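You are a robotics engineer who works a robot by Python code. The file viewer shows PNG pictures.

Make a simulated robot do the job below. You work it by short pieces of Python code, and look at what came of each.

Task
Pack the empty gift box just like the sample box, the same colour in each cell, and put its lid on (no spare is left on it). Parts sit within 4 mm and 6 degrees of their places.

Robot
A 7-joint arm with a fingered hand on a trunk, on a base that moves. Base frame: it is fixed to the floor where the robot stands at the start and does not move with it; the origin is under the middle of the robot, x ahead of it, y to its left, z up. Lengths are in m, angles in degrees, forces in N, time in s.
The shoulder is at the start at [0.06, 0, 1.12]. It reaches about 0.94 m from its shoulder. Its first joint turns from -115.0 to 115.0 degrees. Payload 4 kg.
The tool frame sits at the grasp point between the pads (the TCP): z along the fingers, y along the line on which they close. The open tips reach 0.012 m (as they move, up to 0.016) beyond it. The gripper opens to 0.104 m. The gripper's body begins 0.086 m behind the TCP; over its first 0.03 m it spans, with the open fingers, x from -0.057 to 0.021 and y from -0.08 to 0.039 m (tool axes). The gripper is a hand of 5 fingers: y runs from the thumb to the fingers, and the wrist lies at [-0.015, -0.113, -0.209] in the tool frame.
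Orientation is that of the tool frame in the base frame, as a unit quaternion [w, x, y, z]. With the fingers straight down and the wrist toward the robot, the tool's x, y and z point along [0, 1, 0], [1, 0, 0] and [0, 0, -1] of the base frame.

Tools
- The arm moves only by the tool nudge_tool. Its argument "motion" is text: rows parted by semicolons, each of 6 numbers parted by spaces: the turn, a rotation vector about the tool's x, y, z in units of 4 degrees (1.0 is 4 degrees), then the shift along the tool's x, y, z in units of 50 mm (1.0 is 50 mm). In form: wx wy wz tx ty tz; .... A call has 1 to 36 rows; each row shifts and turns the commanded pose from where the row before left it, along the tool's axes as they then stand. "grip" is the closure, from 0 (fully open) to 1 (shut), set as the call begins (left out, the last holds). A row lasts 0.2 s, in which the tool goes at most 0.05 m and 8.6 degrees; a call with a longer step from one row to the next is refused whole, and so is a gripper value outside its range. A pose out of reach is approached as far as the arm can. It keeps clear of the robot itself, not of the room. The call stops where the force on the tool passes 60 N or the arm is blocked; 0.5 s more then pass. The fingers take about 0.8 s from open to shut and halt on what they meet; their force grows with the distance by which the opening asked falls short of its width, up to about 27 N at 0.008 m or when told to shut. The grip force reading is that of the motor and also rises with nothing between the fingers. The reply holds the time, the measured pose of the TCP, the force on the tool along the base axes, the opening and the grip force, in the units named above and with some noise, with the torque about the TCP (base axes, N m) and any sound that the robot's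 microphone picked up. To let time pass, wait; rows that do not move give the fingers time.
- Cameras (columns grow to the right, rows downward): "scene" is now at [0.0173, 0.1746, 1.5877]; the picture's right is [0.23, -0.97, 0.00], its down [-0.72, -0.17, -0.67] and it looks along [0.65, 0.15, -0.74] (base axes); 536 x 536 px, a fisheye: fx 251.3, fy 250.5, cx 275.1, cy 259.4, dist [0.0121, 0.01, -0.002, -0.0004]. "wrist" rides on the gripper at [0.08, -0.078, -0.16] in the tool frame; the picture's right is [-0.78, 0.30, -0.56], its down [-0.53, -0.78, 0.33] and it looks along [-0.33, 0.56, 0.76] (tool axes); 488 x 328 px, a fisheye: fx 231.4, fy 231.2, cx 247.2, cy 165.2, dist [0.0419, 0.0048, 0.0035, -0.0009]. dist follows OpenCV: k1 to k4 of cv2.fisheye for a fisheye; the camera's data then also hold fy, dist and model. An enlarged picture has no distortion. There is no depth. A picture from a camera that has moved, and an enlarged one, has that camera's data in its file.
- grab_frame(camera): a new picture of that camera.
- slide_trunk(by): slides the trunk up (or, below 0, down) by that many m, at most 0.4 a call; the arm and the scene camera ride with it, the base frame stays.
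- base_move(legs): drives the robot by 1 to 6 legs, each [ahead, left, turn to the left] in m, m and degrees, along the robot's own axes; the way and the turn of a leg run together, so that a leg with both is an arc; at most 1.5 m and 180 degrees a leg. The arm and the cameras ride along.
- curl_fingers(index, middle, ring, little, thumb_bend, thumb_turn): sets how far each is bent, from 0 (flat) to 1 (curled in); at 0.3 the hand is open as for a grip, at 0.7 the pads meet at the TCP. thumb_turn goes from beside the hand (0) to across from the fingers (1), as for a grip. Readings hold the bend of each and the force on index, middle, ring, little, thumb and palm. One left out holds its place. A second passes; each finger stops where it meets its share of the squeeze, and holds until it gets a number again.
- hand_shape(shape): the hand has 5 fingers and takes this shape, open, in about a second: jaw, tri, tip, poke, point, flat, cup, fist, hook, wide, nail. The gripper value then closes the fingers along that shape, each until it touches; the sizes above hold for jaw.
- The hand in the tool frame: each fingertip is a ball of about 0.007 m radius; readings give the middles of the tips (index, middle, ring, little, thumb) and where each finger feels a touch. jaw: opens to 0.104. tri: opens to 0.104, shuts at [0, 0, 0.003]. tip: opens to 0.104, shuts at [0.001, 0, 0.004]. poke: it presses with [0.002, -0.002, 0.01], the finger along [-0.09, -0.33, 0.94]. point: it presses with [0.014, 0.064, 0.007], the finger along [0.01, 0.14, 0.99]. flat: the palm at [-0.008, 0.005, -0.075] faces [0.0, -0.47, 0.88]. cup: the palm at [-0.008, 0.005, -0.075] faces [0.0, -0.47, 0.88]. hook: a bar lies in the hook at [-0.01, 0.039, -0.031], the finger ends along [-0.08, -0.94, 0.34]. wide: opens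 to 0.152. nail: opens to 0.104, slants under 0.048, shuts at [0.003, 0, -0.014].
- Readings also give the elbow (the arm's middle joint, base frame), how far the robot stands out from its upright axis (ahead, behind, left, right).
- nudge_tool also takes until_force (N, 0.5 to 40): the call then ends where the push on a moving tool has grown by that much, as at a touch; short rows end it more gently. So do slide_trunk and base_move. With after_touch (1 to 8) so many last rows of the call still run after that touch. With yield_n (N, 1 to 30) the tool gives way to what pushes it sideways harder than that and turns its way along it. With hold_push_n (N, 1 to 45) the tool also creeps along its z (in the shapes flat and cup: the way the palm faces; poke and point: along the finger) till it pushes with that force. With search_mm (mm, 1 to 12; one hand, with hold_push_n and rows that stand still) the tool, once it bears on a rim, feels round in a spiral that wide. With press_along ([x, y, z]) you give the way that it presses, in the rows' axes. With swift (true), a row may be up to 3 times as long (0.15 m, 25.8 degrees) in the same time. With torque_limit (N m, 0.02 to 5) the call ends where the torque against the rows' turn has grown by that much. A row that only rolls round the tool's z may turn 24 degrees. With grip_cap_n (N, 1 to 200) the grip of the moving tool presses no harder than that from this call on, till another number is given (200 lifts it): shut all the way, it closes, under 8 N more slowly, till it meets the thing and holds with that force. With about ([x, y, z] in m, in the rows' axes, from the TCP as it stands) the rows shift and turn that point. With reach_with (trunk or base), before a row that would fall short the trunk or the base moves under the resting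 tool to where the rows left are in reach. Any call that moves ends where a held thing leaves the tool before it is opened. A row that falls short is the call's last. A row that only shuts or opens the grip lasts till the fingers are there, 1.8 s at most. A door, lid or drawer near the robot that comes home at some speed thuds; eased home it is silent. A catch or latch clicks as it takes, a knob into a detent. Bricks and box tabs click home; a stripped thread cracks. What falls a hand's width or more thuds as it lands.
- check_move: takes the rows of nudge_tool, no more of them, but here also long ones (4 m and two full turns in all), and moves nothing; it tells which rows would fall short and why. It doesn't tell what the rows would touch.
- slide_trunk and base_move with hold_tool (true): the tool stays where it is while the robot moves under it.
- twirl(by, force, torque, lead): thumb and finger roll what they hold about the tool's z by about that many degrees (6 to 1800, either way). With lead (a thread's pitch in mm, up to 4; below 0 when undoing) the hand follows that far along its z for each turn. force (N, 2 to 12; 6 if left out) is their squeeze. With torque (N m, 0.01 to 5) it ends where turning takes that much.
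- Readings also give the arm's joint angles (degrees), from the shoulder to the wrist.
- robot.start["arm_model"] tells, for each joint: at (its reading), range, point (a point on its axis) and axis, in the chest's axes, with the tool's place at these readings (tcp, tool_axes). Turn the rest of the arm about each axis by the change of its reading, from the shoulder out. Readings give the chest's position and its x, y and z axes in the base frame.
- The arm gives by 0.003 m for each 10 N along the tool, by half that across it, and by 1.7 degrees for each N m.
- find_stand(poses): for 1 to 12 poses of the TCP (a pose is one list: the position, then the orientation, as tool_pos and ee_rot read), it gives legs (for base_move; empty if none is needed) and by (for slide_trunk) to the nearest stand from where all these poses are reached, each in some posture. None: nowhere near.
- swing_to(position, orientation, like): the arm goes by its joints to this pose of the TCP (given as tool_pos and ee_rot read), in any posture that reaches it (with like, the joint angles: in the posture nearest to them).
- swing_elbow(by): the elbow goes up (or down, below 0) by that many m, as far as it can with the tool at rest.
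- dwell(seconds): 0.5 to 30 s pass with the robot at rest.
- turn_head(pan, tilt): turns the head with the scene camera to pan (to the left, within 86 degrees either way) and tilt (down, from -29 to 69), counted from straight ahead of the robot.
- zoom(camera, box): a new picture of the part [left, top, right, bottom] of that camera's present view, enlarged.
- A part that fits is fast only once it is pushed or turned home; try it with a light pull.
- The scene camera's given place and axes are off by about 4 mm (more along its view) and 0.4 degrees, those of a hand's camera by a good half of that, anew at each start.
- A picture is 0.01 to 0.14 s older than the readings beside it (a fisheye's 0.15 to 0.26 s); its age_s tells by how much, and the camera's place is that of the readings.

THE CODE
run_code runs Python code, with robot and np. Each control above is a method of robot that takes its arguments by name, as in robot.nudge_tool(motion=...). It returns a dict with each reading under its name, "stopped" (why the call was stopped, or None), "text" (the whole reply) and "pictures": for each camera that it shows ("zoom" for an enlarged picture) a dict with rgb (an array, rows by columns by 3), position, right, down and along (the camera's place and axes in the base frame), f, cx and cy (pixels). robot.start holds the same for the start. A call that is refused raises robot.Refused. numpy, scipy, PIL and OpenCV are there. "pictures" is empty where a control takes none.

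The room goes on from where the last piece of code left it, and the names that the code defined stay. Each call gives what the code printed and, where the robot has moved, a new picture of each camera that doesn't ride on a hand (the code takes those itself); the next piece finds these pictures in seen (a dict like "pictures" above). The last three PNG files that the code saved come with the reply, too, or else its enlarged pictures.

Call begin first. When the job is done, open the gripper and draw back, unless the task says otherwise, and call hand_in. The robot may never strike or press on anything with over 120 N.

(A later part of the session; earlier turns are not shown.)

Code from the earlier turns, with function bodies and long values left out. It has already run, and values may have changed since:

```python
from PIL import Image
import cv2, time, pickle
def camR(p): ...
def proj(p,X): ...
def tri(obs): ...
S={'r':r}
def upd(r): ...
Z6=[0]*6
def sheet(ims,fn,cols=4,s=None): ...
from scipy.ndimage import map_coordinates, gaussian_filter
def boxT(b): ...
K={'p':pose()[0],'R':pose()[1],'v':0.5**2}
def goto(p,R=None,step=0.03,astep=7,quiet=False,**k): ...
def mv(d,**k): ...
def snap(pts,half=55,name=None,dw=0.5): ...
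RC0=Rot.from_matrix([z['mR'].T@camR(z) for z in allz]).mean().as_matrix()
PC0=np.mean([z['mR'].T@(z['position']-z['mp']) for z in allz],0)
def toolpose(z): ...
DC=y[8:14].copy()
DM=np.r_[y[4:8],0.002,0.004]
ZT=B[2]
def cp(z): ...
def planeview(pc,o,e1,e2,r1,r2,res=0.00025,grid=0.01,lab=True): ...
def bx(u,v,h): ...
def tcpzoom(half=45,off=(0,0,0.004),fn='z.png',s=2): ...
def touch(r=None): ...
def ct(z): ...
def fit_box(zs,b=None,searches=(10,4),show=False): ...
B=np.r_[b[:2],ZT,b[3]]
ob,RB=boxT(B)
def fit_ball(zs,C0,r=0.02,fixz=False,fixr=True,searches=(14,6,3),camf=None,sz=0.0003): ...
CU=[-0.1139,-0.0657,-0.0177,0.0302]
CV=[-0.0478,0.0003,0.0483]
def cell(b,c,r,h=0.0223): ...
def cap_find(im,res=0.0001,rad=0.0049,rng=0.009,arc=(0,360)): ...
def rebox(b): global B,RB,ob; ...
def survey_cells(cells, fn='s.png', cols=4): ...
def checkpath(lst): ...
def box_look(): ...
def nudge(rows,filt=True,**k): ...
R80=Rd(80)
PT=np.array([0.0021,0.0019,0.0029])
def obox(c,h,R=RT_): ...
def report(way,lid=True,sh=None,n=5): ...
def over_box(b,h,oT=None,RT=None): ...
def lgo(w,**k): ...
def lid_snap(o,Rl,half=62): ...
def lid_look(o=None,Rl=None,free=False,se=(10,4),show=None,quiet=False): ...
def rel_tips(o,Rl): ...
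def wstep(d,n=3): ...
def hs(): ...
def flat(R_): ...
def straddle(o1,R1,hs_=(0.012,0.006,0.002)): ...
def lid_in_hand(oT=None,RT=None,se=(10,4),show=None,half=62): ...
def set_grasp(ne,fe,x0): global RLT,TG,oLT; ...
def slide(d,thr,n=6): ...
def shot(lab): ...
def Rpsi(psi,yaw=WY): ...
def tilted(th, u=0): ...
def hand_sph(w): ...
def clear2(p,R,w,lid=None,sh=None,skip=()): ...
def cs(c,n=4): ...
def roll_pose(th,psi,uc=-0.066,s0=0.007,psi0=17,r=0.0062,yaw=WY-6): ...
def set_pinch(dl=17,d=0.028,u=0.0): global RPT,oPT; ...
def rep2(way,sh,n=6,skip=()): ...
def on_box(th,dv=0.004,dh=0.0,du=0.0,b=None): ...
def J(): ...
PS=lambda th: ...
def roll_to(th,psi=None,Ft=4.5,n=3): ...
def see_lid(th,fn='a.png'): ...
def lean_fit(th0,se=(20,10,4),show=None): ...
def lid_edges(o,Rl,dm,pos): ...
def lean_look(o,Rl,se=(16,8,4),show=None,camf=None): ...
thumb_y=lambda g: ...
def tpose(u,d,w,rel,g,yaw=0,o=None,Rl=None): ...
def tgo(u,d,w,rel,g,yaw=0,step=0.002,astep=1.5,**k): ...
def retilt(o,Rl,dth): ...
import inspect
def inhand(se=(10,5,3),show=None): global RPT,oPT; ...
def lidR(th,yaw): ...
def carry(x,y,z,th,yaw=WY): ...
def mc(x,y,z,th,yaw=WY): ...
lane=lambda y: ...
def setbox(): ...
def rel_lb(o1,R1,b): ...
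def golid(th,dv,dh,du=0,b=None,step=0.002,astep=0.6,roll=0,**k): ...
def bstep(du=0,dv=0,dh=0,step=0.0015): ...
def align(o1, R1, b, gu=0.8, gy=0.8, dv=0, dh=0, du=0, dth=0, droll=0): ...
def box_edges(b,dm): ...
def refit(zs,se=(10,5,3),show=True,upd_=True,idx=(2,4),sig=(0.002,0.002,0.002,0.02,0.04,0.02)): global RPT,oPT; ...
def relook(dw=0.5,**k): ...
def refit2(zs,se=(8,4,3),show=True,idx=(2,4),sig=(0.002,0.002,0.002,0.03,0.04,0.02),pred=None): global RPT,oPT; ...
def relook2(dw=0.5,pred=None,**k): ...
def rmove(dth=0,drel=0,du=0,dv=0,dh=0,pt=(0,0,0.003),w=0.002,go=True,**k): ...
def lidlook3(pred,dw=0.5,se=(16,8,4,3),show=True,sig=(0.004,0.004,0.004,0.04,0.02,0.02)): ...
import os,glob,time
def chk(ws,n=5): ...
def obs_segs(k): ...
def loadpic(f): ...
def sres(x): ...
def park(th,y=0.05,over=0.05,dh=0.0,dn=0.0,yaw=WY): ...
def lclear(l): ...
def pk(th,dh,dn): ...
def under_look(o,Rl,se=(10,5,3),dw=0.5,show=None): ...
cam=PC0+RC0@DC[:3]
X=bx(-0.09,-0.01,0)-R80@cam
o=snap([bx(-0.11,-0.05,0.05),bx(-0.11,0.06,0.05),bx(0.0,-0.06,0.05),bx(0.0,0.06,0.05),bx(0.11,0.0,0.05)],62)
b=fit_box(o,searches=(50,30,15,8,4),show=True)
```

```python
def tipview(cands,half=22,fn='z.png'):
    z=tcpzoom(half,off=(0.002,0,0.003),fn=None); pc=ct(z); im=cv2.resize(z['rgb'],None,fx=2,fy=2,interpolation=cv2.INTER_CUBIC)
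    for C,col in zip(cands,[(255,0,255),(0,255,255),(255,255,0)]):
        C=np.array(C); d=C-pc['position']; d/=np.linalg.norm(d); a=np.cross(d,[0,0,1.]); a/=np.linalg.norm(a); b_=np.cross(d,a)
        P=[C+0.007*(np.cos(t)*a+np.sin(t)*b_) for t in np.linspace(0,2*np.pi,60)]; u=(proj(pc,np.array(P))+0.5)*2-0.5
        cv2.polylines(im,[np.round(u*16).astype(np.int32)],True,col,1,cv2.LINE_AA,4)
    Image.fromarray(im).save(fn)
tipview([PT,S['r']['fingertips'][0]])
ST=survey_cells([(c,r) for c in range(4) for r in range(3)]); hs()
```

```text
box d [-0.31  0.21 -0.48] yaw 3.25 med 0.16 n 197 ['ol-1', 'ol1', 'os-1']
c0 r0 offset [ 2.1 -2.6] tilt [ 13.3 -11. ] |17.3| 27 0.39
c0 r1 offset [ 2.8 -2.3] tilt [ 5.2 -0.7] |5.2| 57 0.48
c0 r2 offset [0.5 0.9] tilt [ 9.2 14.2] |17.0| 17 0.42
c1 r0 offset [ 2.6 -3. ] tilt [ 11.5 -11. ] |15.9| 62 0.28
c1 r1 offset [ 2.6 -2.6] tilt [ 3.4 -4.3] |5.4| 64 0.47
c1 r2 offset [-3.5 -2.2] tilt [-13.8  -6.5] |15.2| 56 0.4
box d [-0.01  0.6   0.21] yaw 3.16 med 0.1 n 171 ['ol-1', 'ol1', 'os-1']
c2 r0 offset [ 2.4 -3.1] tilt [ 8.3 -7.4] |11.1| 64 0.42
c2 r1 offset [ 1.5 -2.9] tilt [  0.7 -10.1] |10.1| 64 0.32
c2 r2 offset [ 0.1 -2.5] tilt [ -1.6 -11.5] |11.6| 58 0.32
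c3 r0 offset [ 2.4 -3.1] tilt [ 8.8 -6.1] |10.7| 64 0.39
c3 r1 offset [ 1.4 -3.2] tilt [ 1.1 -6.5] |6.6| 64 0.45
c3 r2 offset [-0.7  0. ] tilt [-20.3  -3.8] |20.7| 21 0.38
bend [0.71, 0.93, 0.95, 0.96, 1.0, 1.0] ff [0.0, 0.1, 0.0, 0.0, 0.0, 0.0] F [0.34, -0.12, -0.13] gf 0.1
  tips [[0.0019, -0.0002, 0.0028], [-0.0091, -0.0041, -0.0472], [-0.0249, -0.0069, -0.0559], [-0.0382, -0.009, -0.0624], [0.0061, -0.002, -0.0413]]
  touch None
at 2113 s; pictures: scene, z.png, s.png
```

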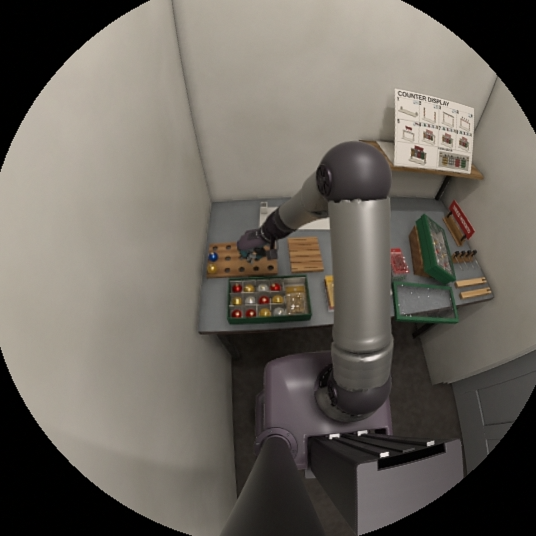

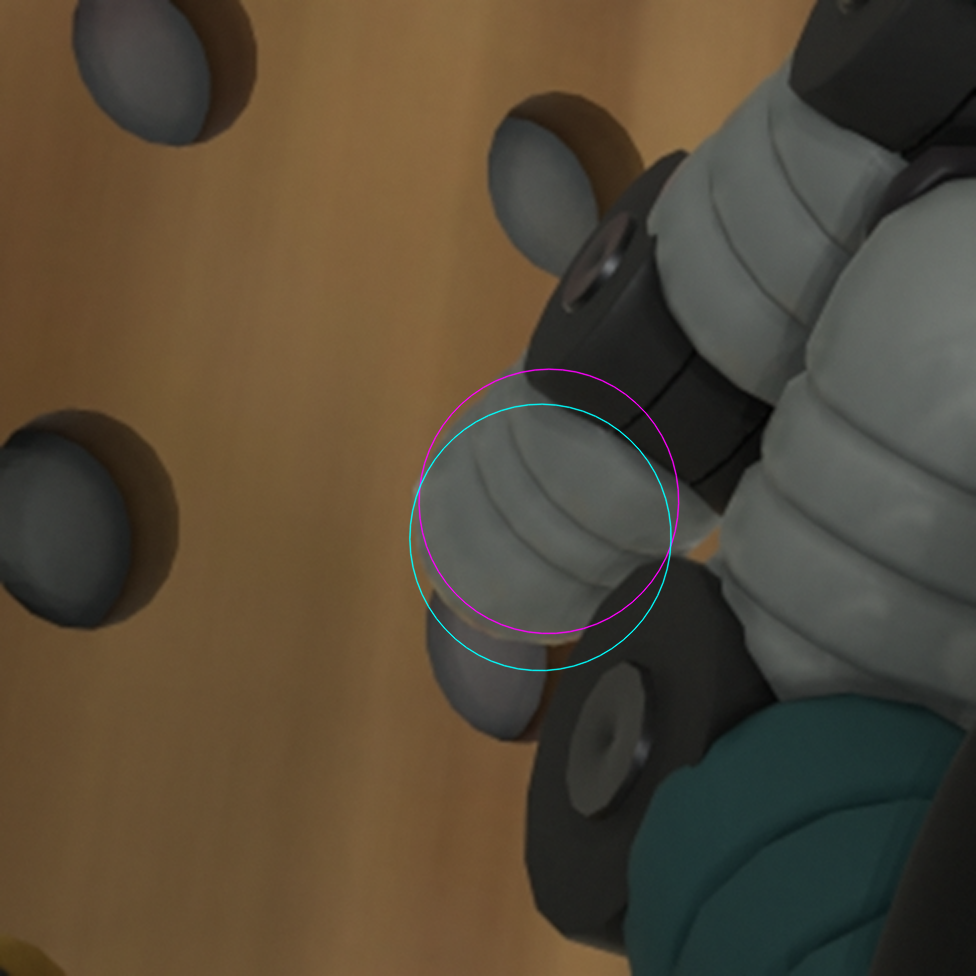

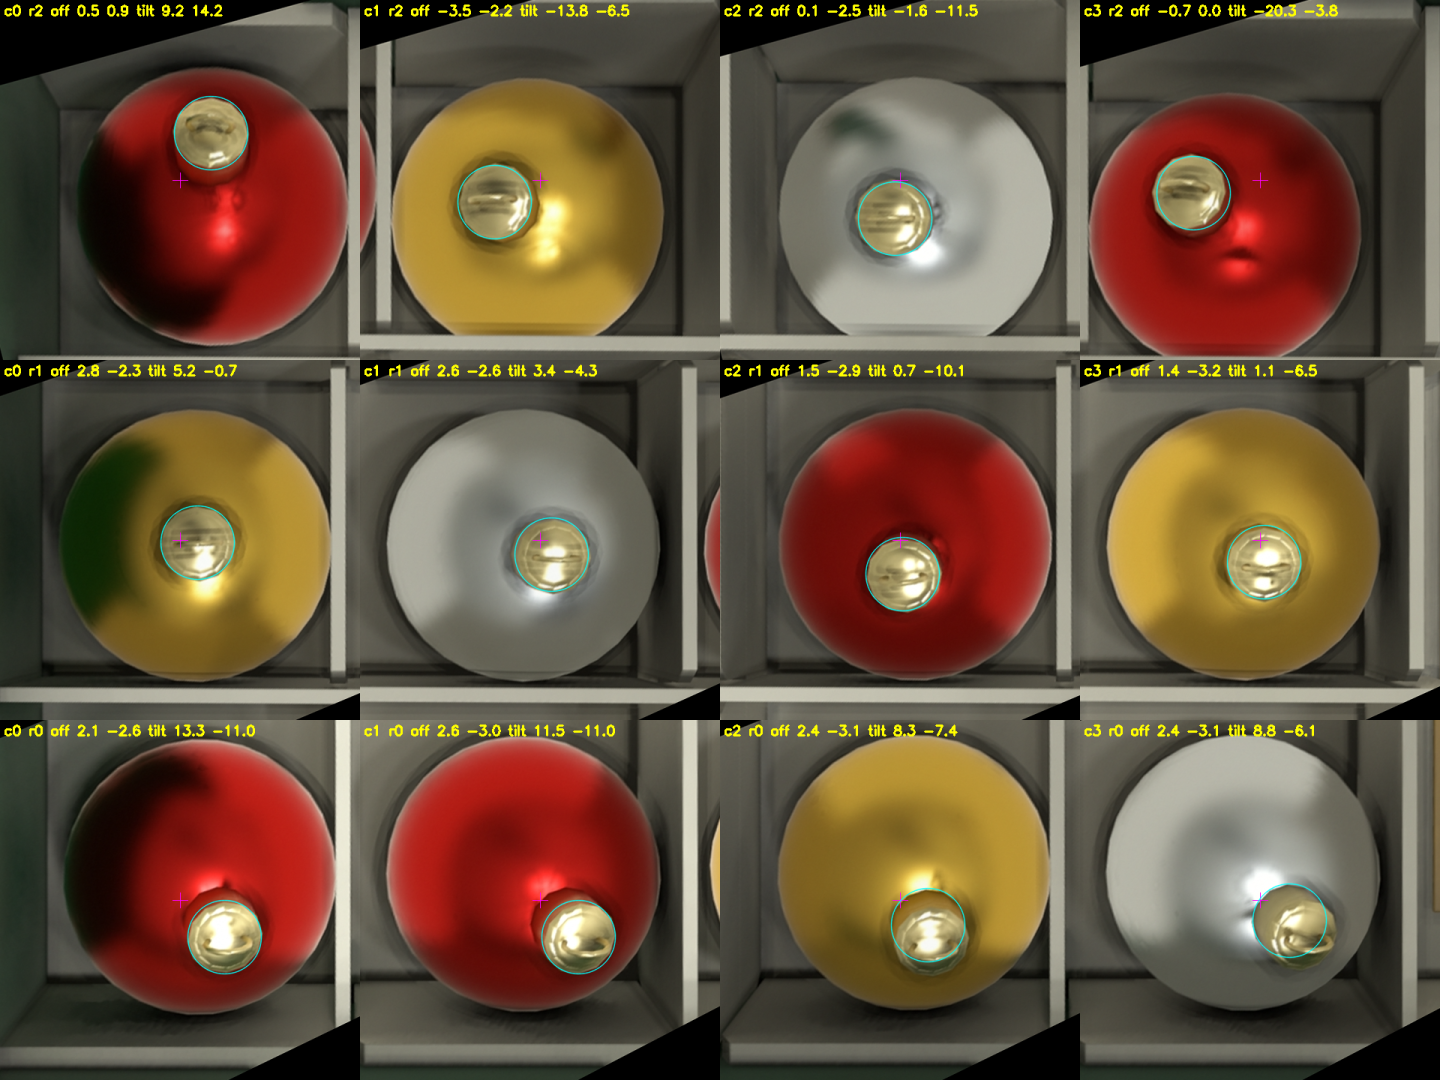

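```python
PT=np.array([0.0022,0.0014,0.0029]); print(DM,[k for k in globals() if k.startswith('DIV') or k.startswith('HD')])
def measure_ball(z,Cn,e1,e2,lab='',guess=None):
    pc=cp(z); best=None
    for a in(-0.0025,0,0.0025):
        for b_ in(-0.0025,0,0.0025):
            x,n,m=fit_ball([z],Cn+a*e1+b_*e2,fixz=True,searches=(14,6,3))
            sc_=n/(0.5+m)
            if np.abs([(x[:3]-Cn)@e1,(x[:3]-Cn)@e2]).max()<0.0042 and(best is None or sc_>best[0]): best=(sc_,x,n,m)
    _,x,n,m=best; Cb=x[:3]
    im=np.ascontiguousarray(planeview(pc,Cb+[0,0,0.0256],e1,e2,(-0.024,0.024),(-0.024,0.024),0.0001,0))[:480,:480]
    d=cap_find(im); im=np.ascontiguousarray(im); cv2.drawMarker(im,(240,240),(255,0,255)); cv2.circle(im,(int(240+d[0]*1e4),int(240-d[1]*1e4)),49,(0,255,255),1,cv2.LINE_AA)
    off=np.array([(Cb-Cn)@e1,(Cb-Cn)@e2])*1000; tilt=np.degrees(np.arcsin(d/0.0256))
    cv2.putText(im,'%s off %.1f %.1f tilt %.1f %.1f'%(lab,*off,*tilt),(5,20),0,0.6,(255,255,0),2)
    print(lab,'offset',off.round(1),'tilt',tilt.round(1),'|%.1f|'%np.linalg.norm(tilt),n,round(m,2)); return im,off,tilt
def over(c,r,z=0.885,R=None):
    R=R80 if R is None else R; cam=PC0+RC0@DC[:3]; X=cell(B,c,r)-R@cam; X[2]=z
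    if X[1]>0.825: X[1]=0.825
    goto(X,R,quiet=True); b=box_look(); Cn=cell(b,c,r); o=snap([Cn],24,dw=0); im,o2,t2=measure_ball(o[0],Cn,RB[:,0],RB[:,1],'c%d r%d'%(c,r)); ST[c,r]=(o2,t2); return im
ims=[over(c,r) for c,r in((3,2),(3,1),(3,0),(2,0))]; sheet(ims,'s.png',cols=4,s=0.75)
# divider top height from two views
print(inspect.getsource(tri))
```

```text
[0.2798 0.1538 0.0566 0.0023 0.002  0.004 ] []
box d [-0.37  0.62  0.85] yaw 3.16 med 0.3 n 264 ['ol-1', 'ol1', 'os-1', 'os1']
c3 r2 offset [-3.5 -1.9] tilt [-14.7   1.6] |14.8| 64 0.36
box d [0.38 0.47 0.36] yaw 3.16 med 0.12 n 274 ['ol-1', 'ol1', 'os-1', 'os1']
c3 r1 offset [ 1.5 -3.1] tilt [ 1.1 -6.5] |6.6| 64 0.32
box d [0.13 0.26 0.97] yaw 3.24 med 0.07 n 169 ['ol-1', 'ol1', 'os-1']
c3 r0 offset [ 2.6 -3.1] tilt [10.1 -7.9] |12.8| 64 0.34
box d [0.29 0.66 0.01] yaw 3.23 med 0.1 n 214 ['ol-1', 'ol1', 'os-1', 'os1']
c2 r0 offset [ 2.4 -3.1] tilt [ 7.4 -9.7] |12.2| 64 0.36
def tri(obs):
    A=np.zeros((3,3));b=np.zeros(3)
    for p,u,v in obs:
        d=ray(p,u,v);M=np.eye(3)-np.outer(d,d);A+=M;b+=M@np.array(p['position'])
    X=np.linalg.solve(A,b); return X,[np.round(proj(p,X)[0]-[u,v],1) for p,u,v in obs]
at 2119 s; pictures: scene, s.png
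```

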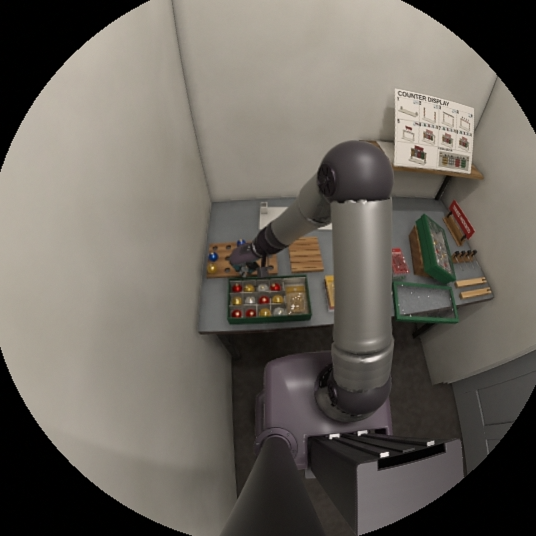

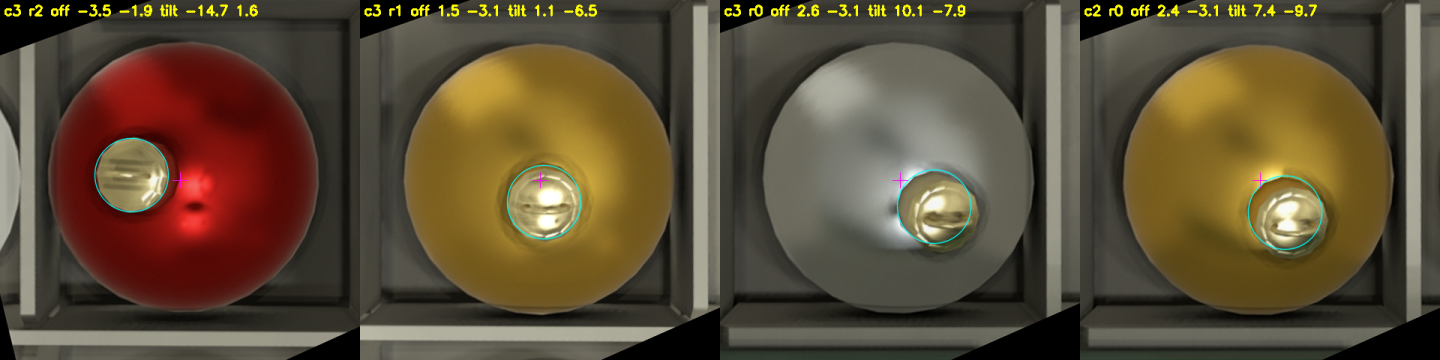

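```python
def cap_fit(z,pc,Cb,e1,e2,rng=26):
    a=gaussian_filter(z['rgb'].astype(float),(1.3,1.3,0)); gy,gx=np.gradient(a,axis=(0,1)); pos=np.array(pc['position']); e3=np.array([0,0,1.])
    ph=np.linspace(0,2*np.pi,48,endpoint=False); cs_,sn=np.cos(ph)[:,None],np.sin(ph)[:,None]; Rc=camR(pc); f=pc['f']; cx,cy=pc['cx'],pc['cy']
    def pj(X): c=(X-pos)@Rc; return np.stack([f*c[...,0]/c[...,2]+cx,f*c[...,1]/c[...,2]+cy],-1)
    def score(t):
        s_=np.sin(np.radians(t)); ax=s_[0]*e1+s_[1]*e2+np.sqrt(1-s_@s_)*e3; a1=e1-ax*(e1@ax); a1/=np.linalg.norm(a1); a2=np.cross(ax,a1); n=cs_*a1+sn*a2
        vd=pos-Cb-ax*0.0225; vd/=np.linalg.norm(vd); side=n@vd     # >0: the side wall faces the camera there
        out=0
        for h,w_ in((0.0256,np.where(side>0,0.45,1.0)),(0.0194,np.where(side>0,0.55,0.0))):
            hh=np.where((side>0)&(side<0.02)&(h<0.02),0.0256,h)[:,None]
            u0=pj(Cb+ax*hh+n*0.0049); u1=pj(Cb+ax*hh+n*0.0051); nn=u1-u0; L=np.linalg.norm(nn,axis=1)[:,None]; nn/=L; m=np.zeros(48)
            for dr in(-1,0,1):
                u=np.clip(np.round(u0+nn*L*dr*0.75).astype(int),0,a.shape[0]-1)
                m=np.maximum(m,np.linalg.norm(gx[u[:,1],u[:,0]]*nn[:,:1]+gy[u[:,1],u[:,0]]*nn[:,1:],axis=1))
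            out+=(np.sqrt(m)*w_).sum()
        return out
    G=[np.array([x,y],float) for x in np.arange(-rng,rng+.1,1.0) for y in np.arange(-rng,rng+.1,1.0) if x*x+y*y<=rng*rng]
    t=max(G,key=score); G=[t+[x,y] for x in np.arange(-1,1.1,0.25) for y in np.arange(-1,1.1,0.25)]; sc_=np.array([score(g) for g in G]); w_=np.exp((sc_-sc_.max())/(0.01*sc_.max()))
    return (np.array(G)*w_[:,None]).sum(0)/w_.sum()
def measure_ball(z,Cn,e1,e2,lab='',guess=None):
    pc=cp(z); best=None
    for a in(-0.0025,0,0.0025):
        for b_ in(-0.0025,0,0.0025):
            x,n,m=fit_ball([z],Cn+a*e1+b_*e2,fixz=True,searches=(14,6,3)); sc_=n/(0.5+m)
            if np.abs([(x[:3]-Cn)@e1,(x[:3]-Cn)@e2]).max()<0.0042 and(best is None or sc_>best[0]): best=(sc_,x,n,m)
    _,x,n,m=best; Cb=x[:3]; tilt=cap_fit(z,pc,Cb,e1,e2); d=0.0256*np.sin(np.radians(tilt))
    im=np.ascontiguousarray(planeview(pc,Cb+[0,0,0.0256],e1,e2,(-0.024,0.024),(-0.024,0.024),0.0001,0)[:480,:480])
    cv2.drawMarker(im,(240,240),(255,0,255)); cv2.circle(im,(int(240+d[0]*1e4),int(240-d[1]*1e4)),49,(0,255,255),1,cv2.LINE_AA)
    off=np.array([(Cb-Cn)@e1,(Cb-Cn)@e2])*1000
    cv2.putText(im,'%s off %.1f %.1f tilt %.1f %.1f'%(lab,*off,*tilt),(5,20),0,0.6,(255,255,0),2)
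    print(lab,'offset',off.round(1),'tilt',tilt.round(1),'|%.1f|'%np.linalg.norm(tilt),n,round(m,2)); return im,off,tilt
ims=[]; pv=[]
for c,r in((2,0),(3,0),(0,1),(0,2)):
    ims.append(over(c,r))
    if (c,r) in((3,0),(0,1)):
        zq=snap([bx(0.054,0.0,0.045)],30,dw=0)[0]; b=box_look(); pv.append(planeview(cp(zq),boxT(b)[0]+[0,0,0.045],RB[:,0],RB[:,1],(0.035,0.075),(-0.035,0.035),0.0001,0.005)); print(((cp(zq)['position']-bx(0,0,0.045))@RB).round(4))
sheet(ims,'s.png',cols=4,s=0.75); sheet(pv,'z.png',cols=2)
```

```text
box d [-0.03  0.17 -0.38] yaw 3.23 med 0.12 n 218 ['ol-1', 'ol1', 'os-1', 'os1']
c2 r0 offset [ 2.5 -3.1] tilt [  9.6 -12.6] |15.8| 64 0.35
box d [-0.16  0.28 -0.39] yaw 3.18 med 0.1 n 171 ['ol-1', 'ol1', 'os-1']
c3 r0 offset [ 2.4 -3.1] tilt [ 13.1 -10.9] |17.0| 64 0.44
box d [-0.08  0.2  -0.29] yaw 3.18 med 0.11 n 170 ['ol-1', 'ol1', 'os-1']
[ 0.0299 -0.0466  0.2405]
box d [-0.35  0.2   0.47] yaw 3.12 med 0.16 n 185 ['ol-1', 'ol1', 'os-1']
c0 r1 offset [ 2.8 -2.2] tilt [ 5.3 -1.2] |5.5| 56 0.38
Traceback (most recent call last):
  File "code232", line 36, in <module>
    zq=snap([bx(0.054,0.0,0.045)],30,dw=0)[0]; b=box_look(); pv.append(planeview(cp(zq),boxT(b)[0]+[0,0,0.045],RB[:,0],RB[:,1],(0.035,0.075),(-0.035,0.035),0.0001,0.005)); print(((cp(zq)['position']-bx(0,0,0.045))@RB).round(4))
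       ~~~~~~~~~~~~~~~~~~~~~~~~~~~~~~~~~~~^^^
IndexError: list index out of range
at 2125 s; pictures: scene, 4076_zoom.png, 4077_zoom.png, 4079_zoom.png
```

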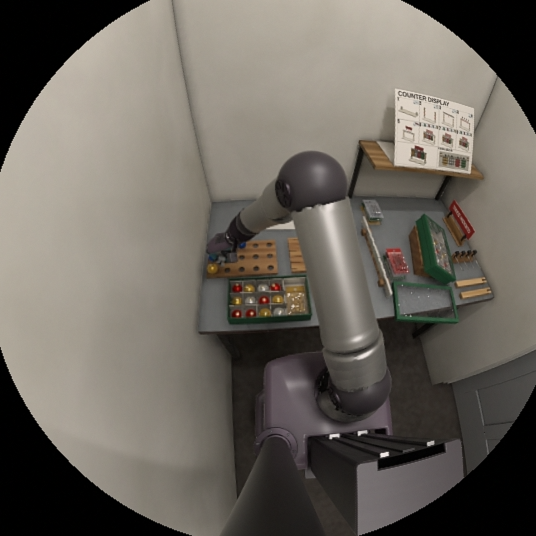

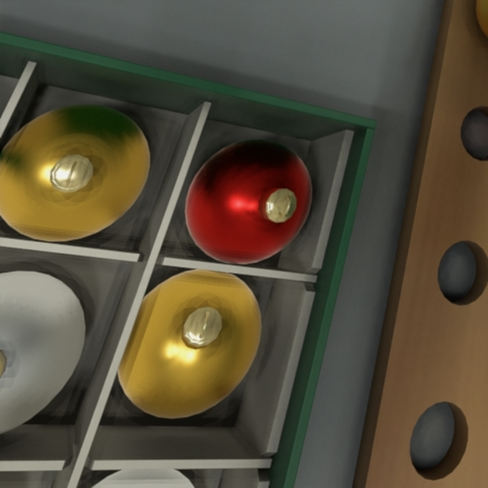

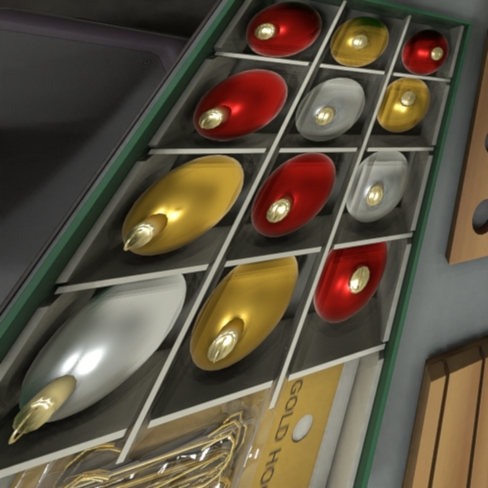

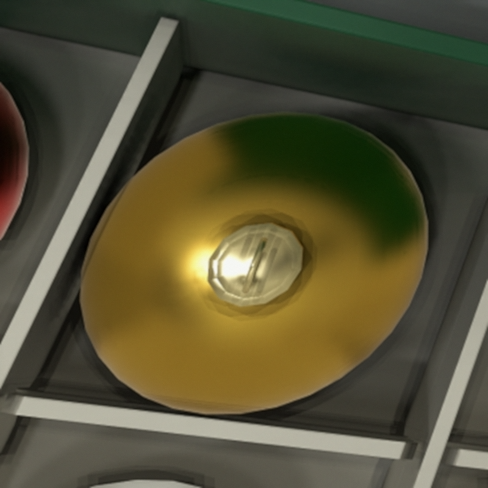

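```python
sheet(ims,'s.png',cols=4,s=0.75)
fz=sorted([f for f in glob.glob('pics/*_zoom.png') if 3629<=int(os.path.basename(f).split('_')[0])<=3638]); print(fz)
pc=loadpic(fz[2]); pc=cp(pc|{'mp':None}) if False else pc
bo=np.array([0.4502,0.6683,ZT,np.radians(3.35)]); o_,Rb=boxT(bo)
pl=[planeview(pc,o_+Rb@[0,v,0],Rb[:,0],np.array([0,0,1.]),(-0.145,-0.075),(0.03,0.065),0.0001,0.005) for v in(-0.025,0.023,0.0745)]; sheet(pl,'z.png',cols=1)
```

```text
['pics/3633_zoom.png', 'pics/3634_zoom.png', 'pics/3635_zoom.png', 'pics/3636_zoom.png', 'pics/3637_zoom.png', 'pics/3638_zoom.png']
at 2125 s; pictures: s.png, z.png
```

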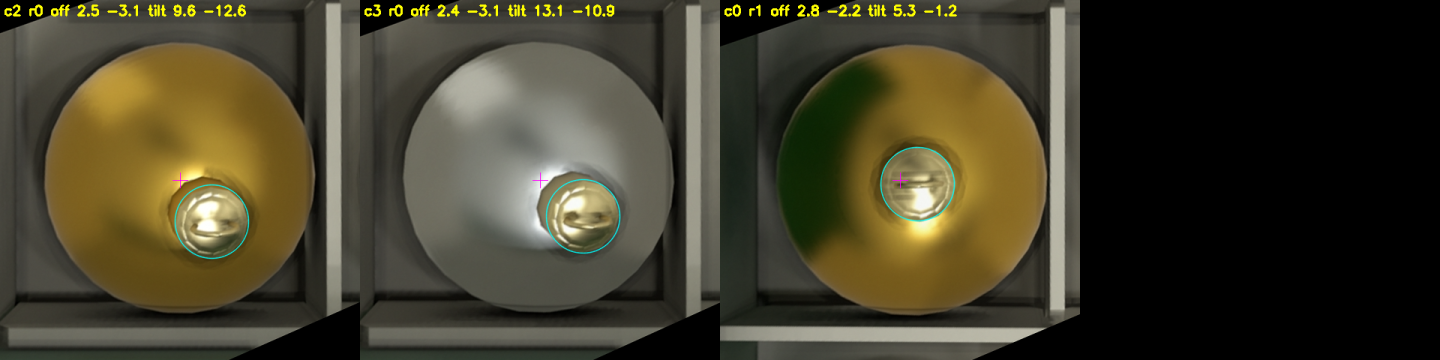

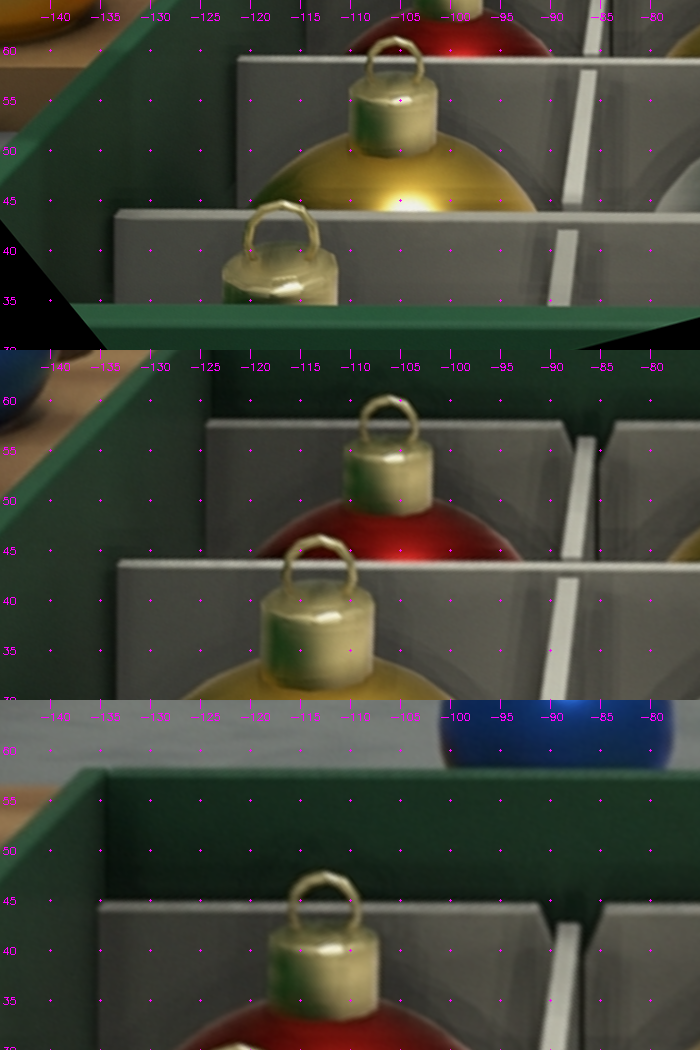

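```python
def roll2(c,r,short=0.0004,goal=(0,0),zt=0.8098):
    off,tilt=ST[c,r]; R=R80
    off=np.array(off)/1000; t=np.radians(tilt); dt=t-np.radians(goal); d=dt/np.linalg.norm(dt); big=np.linalg.norm(tilt)>9
    cap=off+0.0256*np.sin(t); capf=off-0.02*dt+0.0256*np.radians(goal)
    st=cap+d*(0.0122 if big else 0.0131); en=capf+d*(0.0117+short); zs_=0.8116 if big else zt+0.0003
    def W(b,q,z): o_,Rb=boxT(b); X=cell(b,c,r)+Rb@np.r_[q,0]; X[2]=z+(o_[2]-ZT)*0.5; return X-R@PT
    goto(W(B,st,0.87),R,quiet=True); goto(W(B,st,0.824),R,step=0.01,quiet=True)
    b=box_look(); goto(W(b,st,0.8185),R,step=0.002,quiet=True)
    b=box_look(); e0=(K['p']-W(b,st,0.8185))*1000
    goto(W(b,st,zs_),R,step=0.001,quiet=True)
    b=box_look(); e1=(K['p']-W(b,st,zs_))*1000; z0=tcpzoom(45,off=(0,0,0.012),fn=None); f0=S['r']['finger forces'][0]
    if big:
        mid=en+d*0.003; goto(W(b,mid,zt),R,step=0.0005,quiet=True); b=box_look()
    goto(W(b,en,zt),R,step=0.0004,quiet=True)
    b=box_look(); e2=(K['p']-W(b,en,zt))*1000; z1=tcpzoom(45,off=(0,0,0.012),fn=None)
    print('errs',e0.round(1),e1.round(1),e2.round(1),'ff',f0,S['r']['finger forces'][0])
    up=RB@np.r_[d*0.5,1.0]; mv(up*0.003,step=0.0006,quiet=True); mv([0,0,0.012],step=0.003,quiet=True); mv([0,0,0.05],quiet=True)
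    return [z0,z1,over(c,r)]
_fb=fit_box
import io,contextlib
def box_look():
    pts=[bx(-0.11,-0.05,0.05),bx(-0.11,0.06,0.05),bx(0.0,-0.06,0.05),bx(0.0,0.06,0.05),bx(0.11,0.0,0.05)]
    o=snap(pts,62)
    with contextlib.redirect_stdout(io.StringIO()) as f: b=fit_box(o,searches=(10,4))
    if np.abs(b-B)[:2].max()>0.0015: print(f.getvalue().strip())
    K['p'],K['R']=[a.copy() for a in toolpose(o[0])]; K['v']=0.1
    return b
ims=roll2(3,0)+roll2(2,0); sheet(ims,'s.png',cols=3)
```

```text
box d [ 1.52  0.2  -0.09] yaw 3.17 med 0.12 n 230 ['il-1', 'ol1', 'os-1', 'os1']
errs [-0.1 -0.   1.2] [-0.2 -0.6  0. ] [-0.6 -0.4  0.3] ff 0.0 0.0
c3 r0 offset [-2.6 -1.4] tilt [-1.3 -6.1] |6.3| 64 0.49
errs [ 0.4 -0.4  0.2] [-1.3 -0.3 -0.8] [ 0.4  0.  -0.1] ff 0.2 0.0
c2 r0 offset [-3.4 -2.3] tilt [ -7.  -10.8] |12.9| 64 0.5
at 2171 s; pictures: scene, s.png
```

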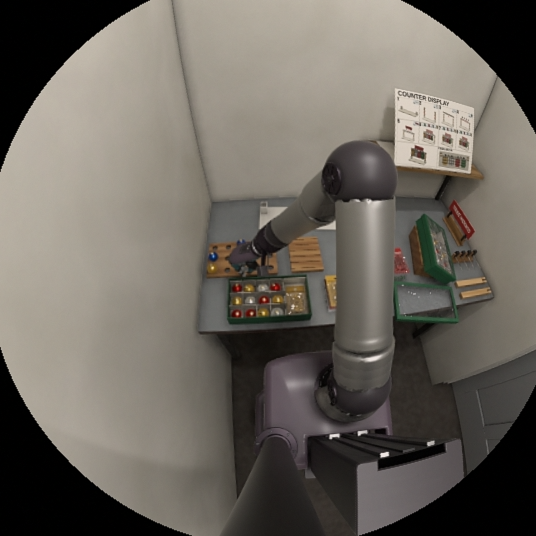

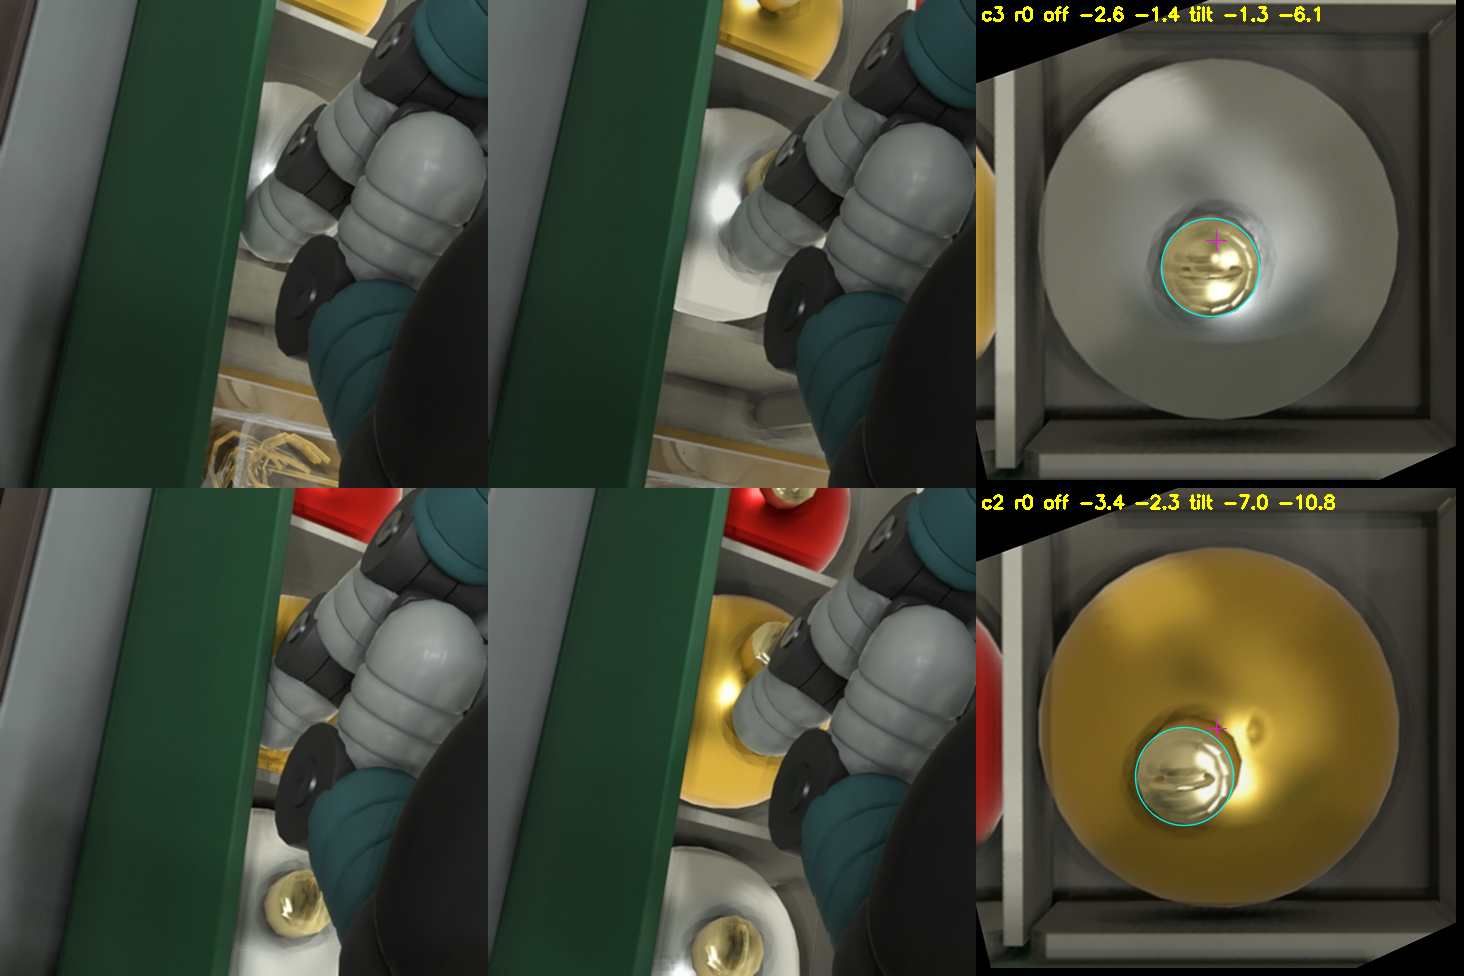

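```python
LOG=[]; DEL=np.array([0.0012,0.0003]); RAD=[0.0118]
def roll3(c,r,short=0.0003,goal=None,zt=0.8098,maxang=7.5,pics=False):
    off,tilt=ST[c,r]; R=R80; tilt=np.array(tilt); n=np.linalg.norm(tilt)
    if goal is None: goal=tilt*max(0,1-maxang/n) if n>maxang+1 else np.zeros(2)
    off0=np.array(off); off=off0/1000; t=np.radians(tilt); dt=t-np.radians(goal); d=dt/np.linalg.norm(dt); big=n>9
    cap=off+0.0256*np.sin(t); capf=off-0.02*dt+0.0256*np.sin(np.radians(goal))
    ng=np.radians(np.linalg.norm(goal)); ze=zt+(0.0006 if ng>0.1 else 0); dz=ze-(0.7837+0.0256*np.cos(ng)-0.0049*np.sin(ng))
    reach=RAD[0]-0.007+np.sqrt(0.007**2-max(dz,0)**2)
    st=cap+d*(0.0125 if big else 0.0133); en=capf+d*(reach+short); zs_=0.8116 if big else zt+0.0003
    def W(b,q,z): o_,Rb=boxT(b); X=cell(b,c,r)+Rb@np.r_[q-DEL,0]; X[2]=z+(o_[2]-ZT)*0.5; return X-R@PT
    def act(b): return (K['p']+K['R']@PT-cell(b,c,r))@boxT(b)[1]
    goto(W(B,st,0.87),R,quiet=True); goto(W(B,st,0.824),R,step=0.01,quiet=True)
    b=box_look(); goto(W(b,st,0.8185),R,step=0.002,quiet=True)
    b=box_look(); goto(W(b,st,zs_),R,step=0.001,quiet=True)
    b=box_look(); a0=act(b); e1=(K['p']-W(b,st,zs_))*1000; f0=S['r']['finger forces'][0]; ims=[tcpzoom(45,off=(0,0,0.012),fn=None)] if pics else []
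    goto(W(b,en,ze),R,step=0.0004,quiet=True)
    b=box_look(); a1=act(b); e2=(K['p']-W(b,en,ze))*1000
    if pics: ims.append(tcpzoom(45,off=(0,0,0.012),fn=None))
    print('  goal',np.round(goal,1),'errs',e1.round(1),e2.round(1),'ff',f0,S['r']['finger forces'][0])
    up=RB@np.r_[d*0.5,1.0]; mv(up*0.003,step=0.0006,quiet=True); mv([0,0,0.012],step=0.003,quiet=True); mv([0,0,0.05],quiet=True)
    ims.append(over(c,r)); LOG.append((c,r,off0,tilt,a0,a1,*ST[c,r])); return ims
ims=roll3(3,0)+roll3(2,0)+roll3(2,0)+roll3(3,1); sheet(ims,'s.png',cols=4,s=0.75)
```

```text
goal [0. 0.] errs [ 0.3  0.5 -1.3] [0.8 0.4 1.5] ff 0.1 0.0
c3 r0 offset [-2.   0.6] tilt [ 0.2 -0.7] |0.7| 64 0.59
  goal [-3.  -4.5] errs [ 0.6 -1.3 -0. ] [-1.6 -0.1 -0.4] ff 0.0 0.1
c2 r0 offset [-2.3 -1. ] tilt [-3.9 -6.9] |7.9| 63 0.34
box d [ 1.67  0.11 -0.78] yaw 3.11 med 0.15 n 95 ['il-1', 'ol1', 'os-1']
  goal [0. 0.] errs [ 0.4  0.3 -0.4] [ 1.3  0.  -0.4] ff 0.0 0.0
c2 r0 offset [-0.4  1.2] tilt [ 1.6 -1. ] |1.9| 64 0.59
  goal [0. 0.] errs [ 1.   0.1 -0.9] [ 1.   1.1 -0.2] ff 0.1 0.0
c3 r1 offset [ 1.8 -0.3] tilt [2.3 0.9] |2.5| 64 0.58
at 2244 s; pictures: scene, s.png
```

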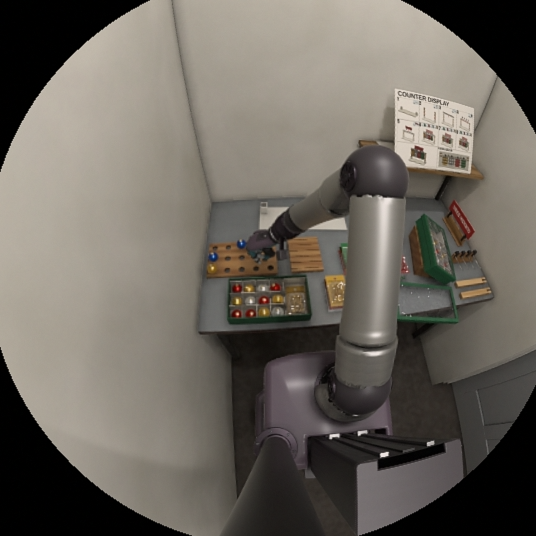

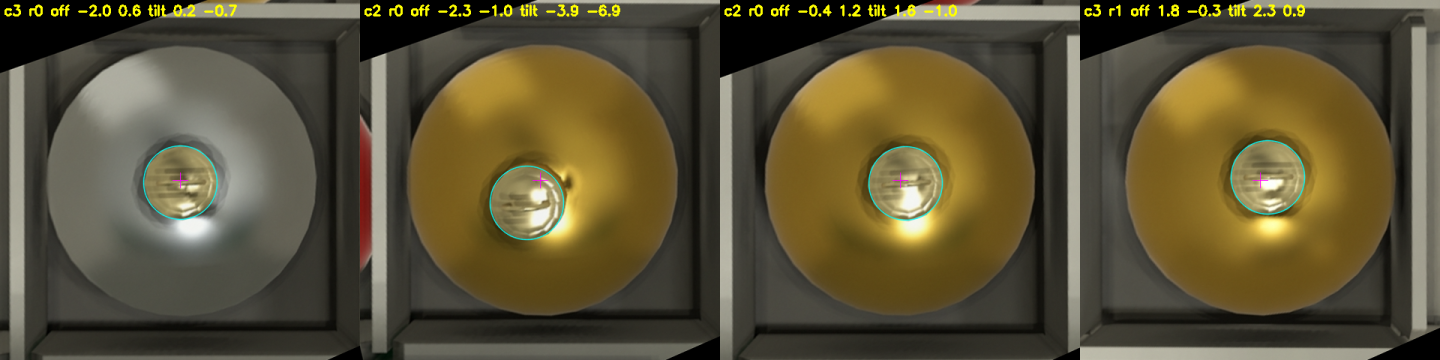

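```python
def rimpt(u,v,h): return bx(u,v,h)-RB@np.r_[DEL*0.6,0]-R80@PT
b=box_look(); rebox(0.5*(b+B)); setbox()
goto(rimpt(0.0,DM[1]/2-0.0011,0.10),R80,quiet=True); goto(rimpt(0.0,DM[1]/2-0.0011,DM[2]+0.011),R80,step=0.008,quiet=True); b=box_look()
goto(rimpt(0.0,DM[1]/2-0.0011,DM[2]+0.008),R80,step=0.001,quiet=True)
for i in range(8):
    r=wstep([0,0,-0.0005],3); f=r['mean force']; print(i,f,r['finger forces'][0])
    if f[2]>1.8: break
upd(robot.dwell(seconds=3)); touch()
mv([0,0,0.004],step=0.001,quiet=True); mv([0,0,0.06],quiet=True)
ims=[over(c,r) for c,r in((3,1),(3,0),(2,0))]; print(((box_look()-B)*1000).round(2)); sheet(ims,'s.png',cols=4,s=0.75)
```

```text
0 [-0.03, -0.06, -0.05] 0.0
1 [-0.3, -0.19, -0.33] 0.1
2 [-0.21, -0.16, 0.22] 0.6
3 [0.16, 0.54, 1.75] 1.6
4 [0.34, -0.41, 1.87] 0.1
touch [[0.0023, 0.003, 0.0112], None, None, None, None] ff [2.2, 0.0, 0.1, 0.1, 0.0, 0.0] F [-0.33, -0.03, 1.47] w 0.0 p [0.5228, 0.6698, 0.8278]
c3 r1 offset [2.4 3.3] tilt [ 3.9 11. ] |11.7| 64 0.46
c3 r0 offset [ 2.6 -3.2] tilt [ 13.3 -10.7] |17.1| 64 0.44
c2 r0 offset [ 2.5 -3.1] tilt [ 10.  -12.5] |16.0| 64 0.31
[ 0.91  0.77 -0.05  1.32]
at 2264 s; pictures: scene, s.png
```

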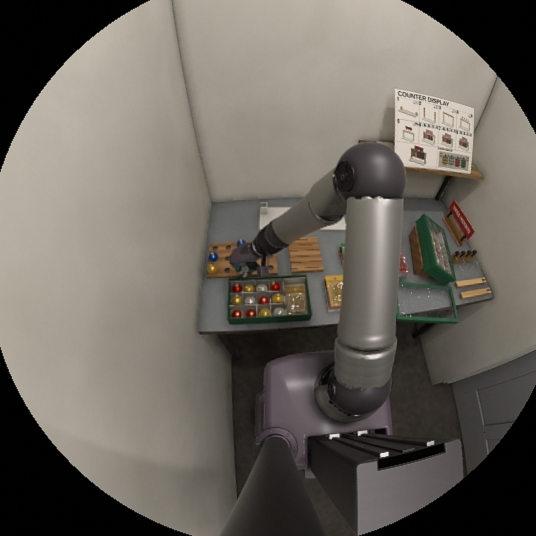

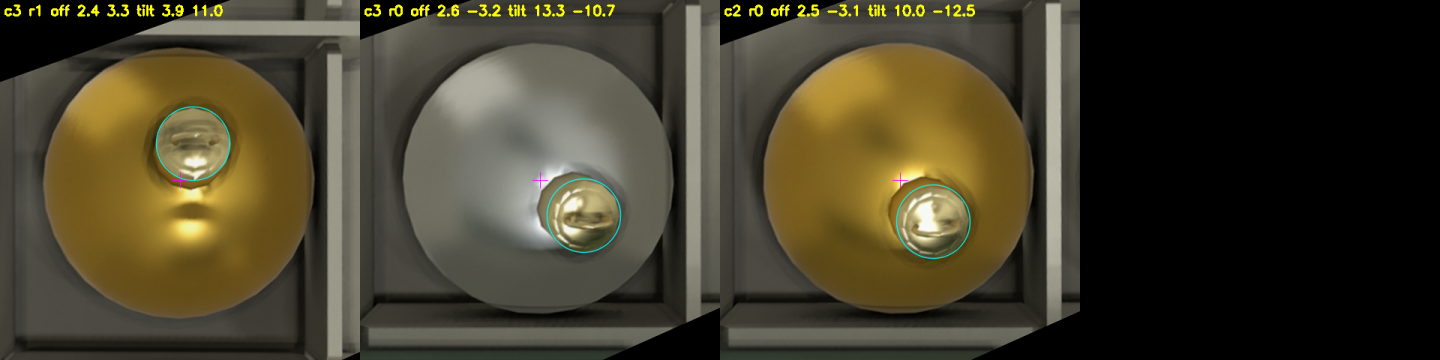

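```python
old=dict(ST); ST=survey_cells([(c,r) for c in range(4) for r in range(3)])
for k in sorted(ST): print(k,'old',old[k][0].round(1),old[k][1].round(1),'new',ST[k][0].round(1),ST[k][1].round(1),'P0',(ST[k][0]-0.349*ST[k][1]).round(1))
```

```text
box d [-0.72  0.33  0.28] yaw 3.21 med 0.15 n 200 ['ol-1', 'ol1', 'os-1']
c0 r0 offset [ 2.9 -3. ] tilt [ 11.9 -10.6] |16.0| 63 0.3
c0 r1 offset [ 2.9 -3.2] tilt [ 5.1 25.9] |26.4| 23 0.43
c0 r2 offset [2.8 2.6] tilt [ 3.7 10.3] |11.0| 61 0.39
c1 r0 offset [ 2.6 -3. ] tilt [ 12.4 -12.1] |17.3| 63 0.28
c1 r1 offset [ 1.8 -2.5] tilt [ 1.9 -4.7] |5.0| 64 0.33
c1 r2 offset [-3.5 -2.1] tilt [-13.5  -5.9] |14.7| 55 0.32
box d [ 1.42  0.22 -0.07] yaw 3.19 med 0.18 n 271 ['ol-1', 'ol1', 'os-1', 'os1']
c2 r0 offset [ 2.6 -3.1] tilt [ 8.6 -8.2] |11.9| 63 0.42
c2 r1 offset [ 1.4 -2.9] tilt [  0.4 -10.8] |10.8| 64 0.31
c2 r2 offset [-3.5 -2.5] tilt [-13.1 -10.9] |17.0| 57 0.36
c3 r0 offset [ 2.6 -3. ] tilt [ 13.3 -10.8] |17.1| 64 0.36
c3 r1 offset [2.4 3.4] tilt [ 3.9 11.1] |11.8| 64 0.32
c3 r2 offset [-3.6  2.8] tilt [-14.9  14.5] |20.8| 60 0.29
(0, 0) old [ 2.1 -2.6] [ 13.3 -11. ] new [ 2.9 -3. ] [ 11.9 -10.6] P0 [-1.3  0.7]
(0, 1) old [ 2.8 -2.2] [ 5.3 -1.2] new [ 2.9 -3.2] [ 5.1 25.9] P0 [  1.1 -12.2]
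(0, 2) old [0.5 0.9] [ 9.2 14.2] new [2.8 2.6] [ 3.7 10.3] P0 [ 1.5 -1. ]
(1, 0) old [ 2.6 -3. ] [ 11.5 -11. ] new [ 2.6 -3. ] [ 12.4 -12.1] P0 [-1.7  1.2]
(1, 1) old [ 2.6 -2.6] [ 3.4 -4.3] new [ 1.8 -2.5] [ 1.9 -4.7] P0 [ 1.1 -0.9]
(1, 2) old [-3.5 -2.2] [-13.8  -6.5] new [-3.5 -2.1] [-13.5  -5.9] P0 [ 1.2 -0.1]
(2, 0) old [ 2.5 -3.1] [ 10.  -12.5] new [ 2.6 -3.1] [ 8.6 -8.2] P0 [-0.4 -0.2]
(2, 1) old [ 1.5 -2.9] [  0.7 -10.1] new [ 1.4 -2.9] [  0.4 -10.8] P0 [1.2 0.8]
(2, 2) old [ 0.1 -2.5] [ -1.6 -11.5] new [-3.5 -2.5] [-13.1 -10.9] P0 [1.  1.3]
(3, 0) old [ 2.6 -3.2] [ 13.3 -10.7] new [ 2.6 -3. ] [ 13.3 -10.8] P0 [-2.1  0.8]
(3, 1) old [2.4 3.3] [ 3.9 11. ] new [2.4 3.4] [ 3.9 11.1] P0 [ 1.1 -0.5]
(3, 2) old [-3.5 -1.9] [-14.7   1.6] new [-3.6  2.8] [-14.9  14.5] P0 [ 1.6 -2.3]
at 2268 s; pictures: scene, s.png
```

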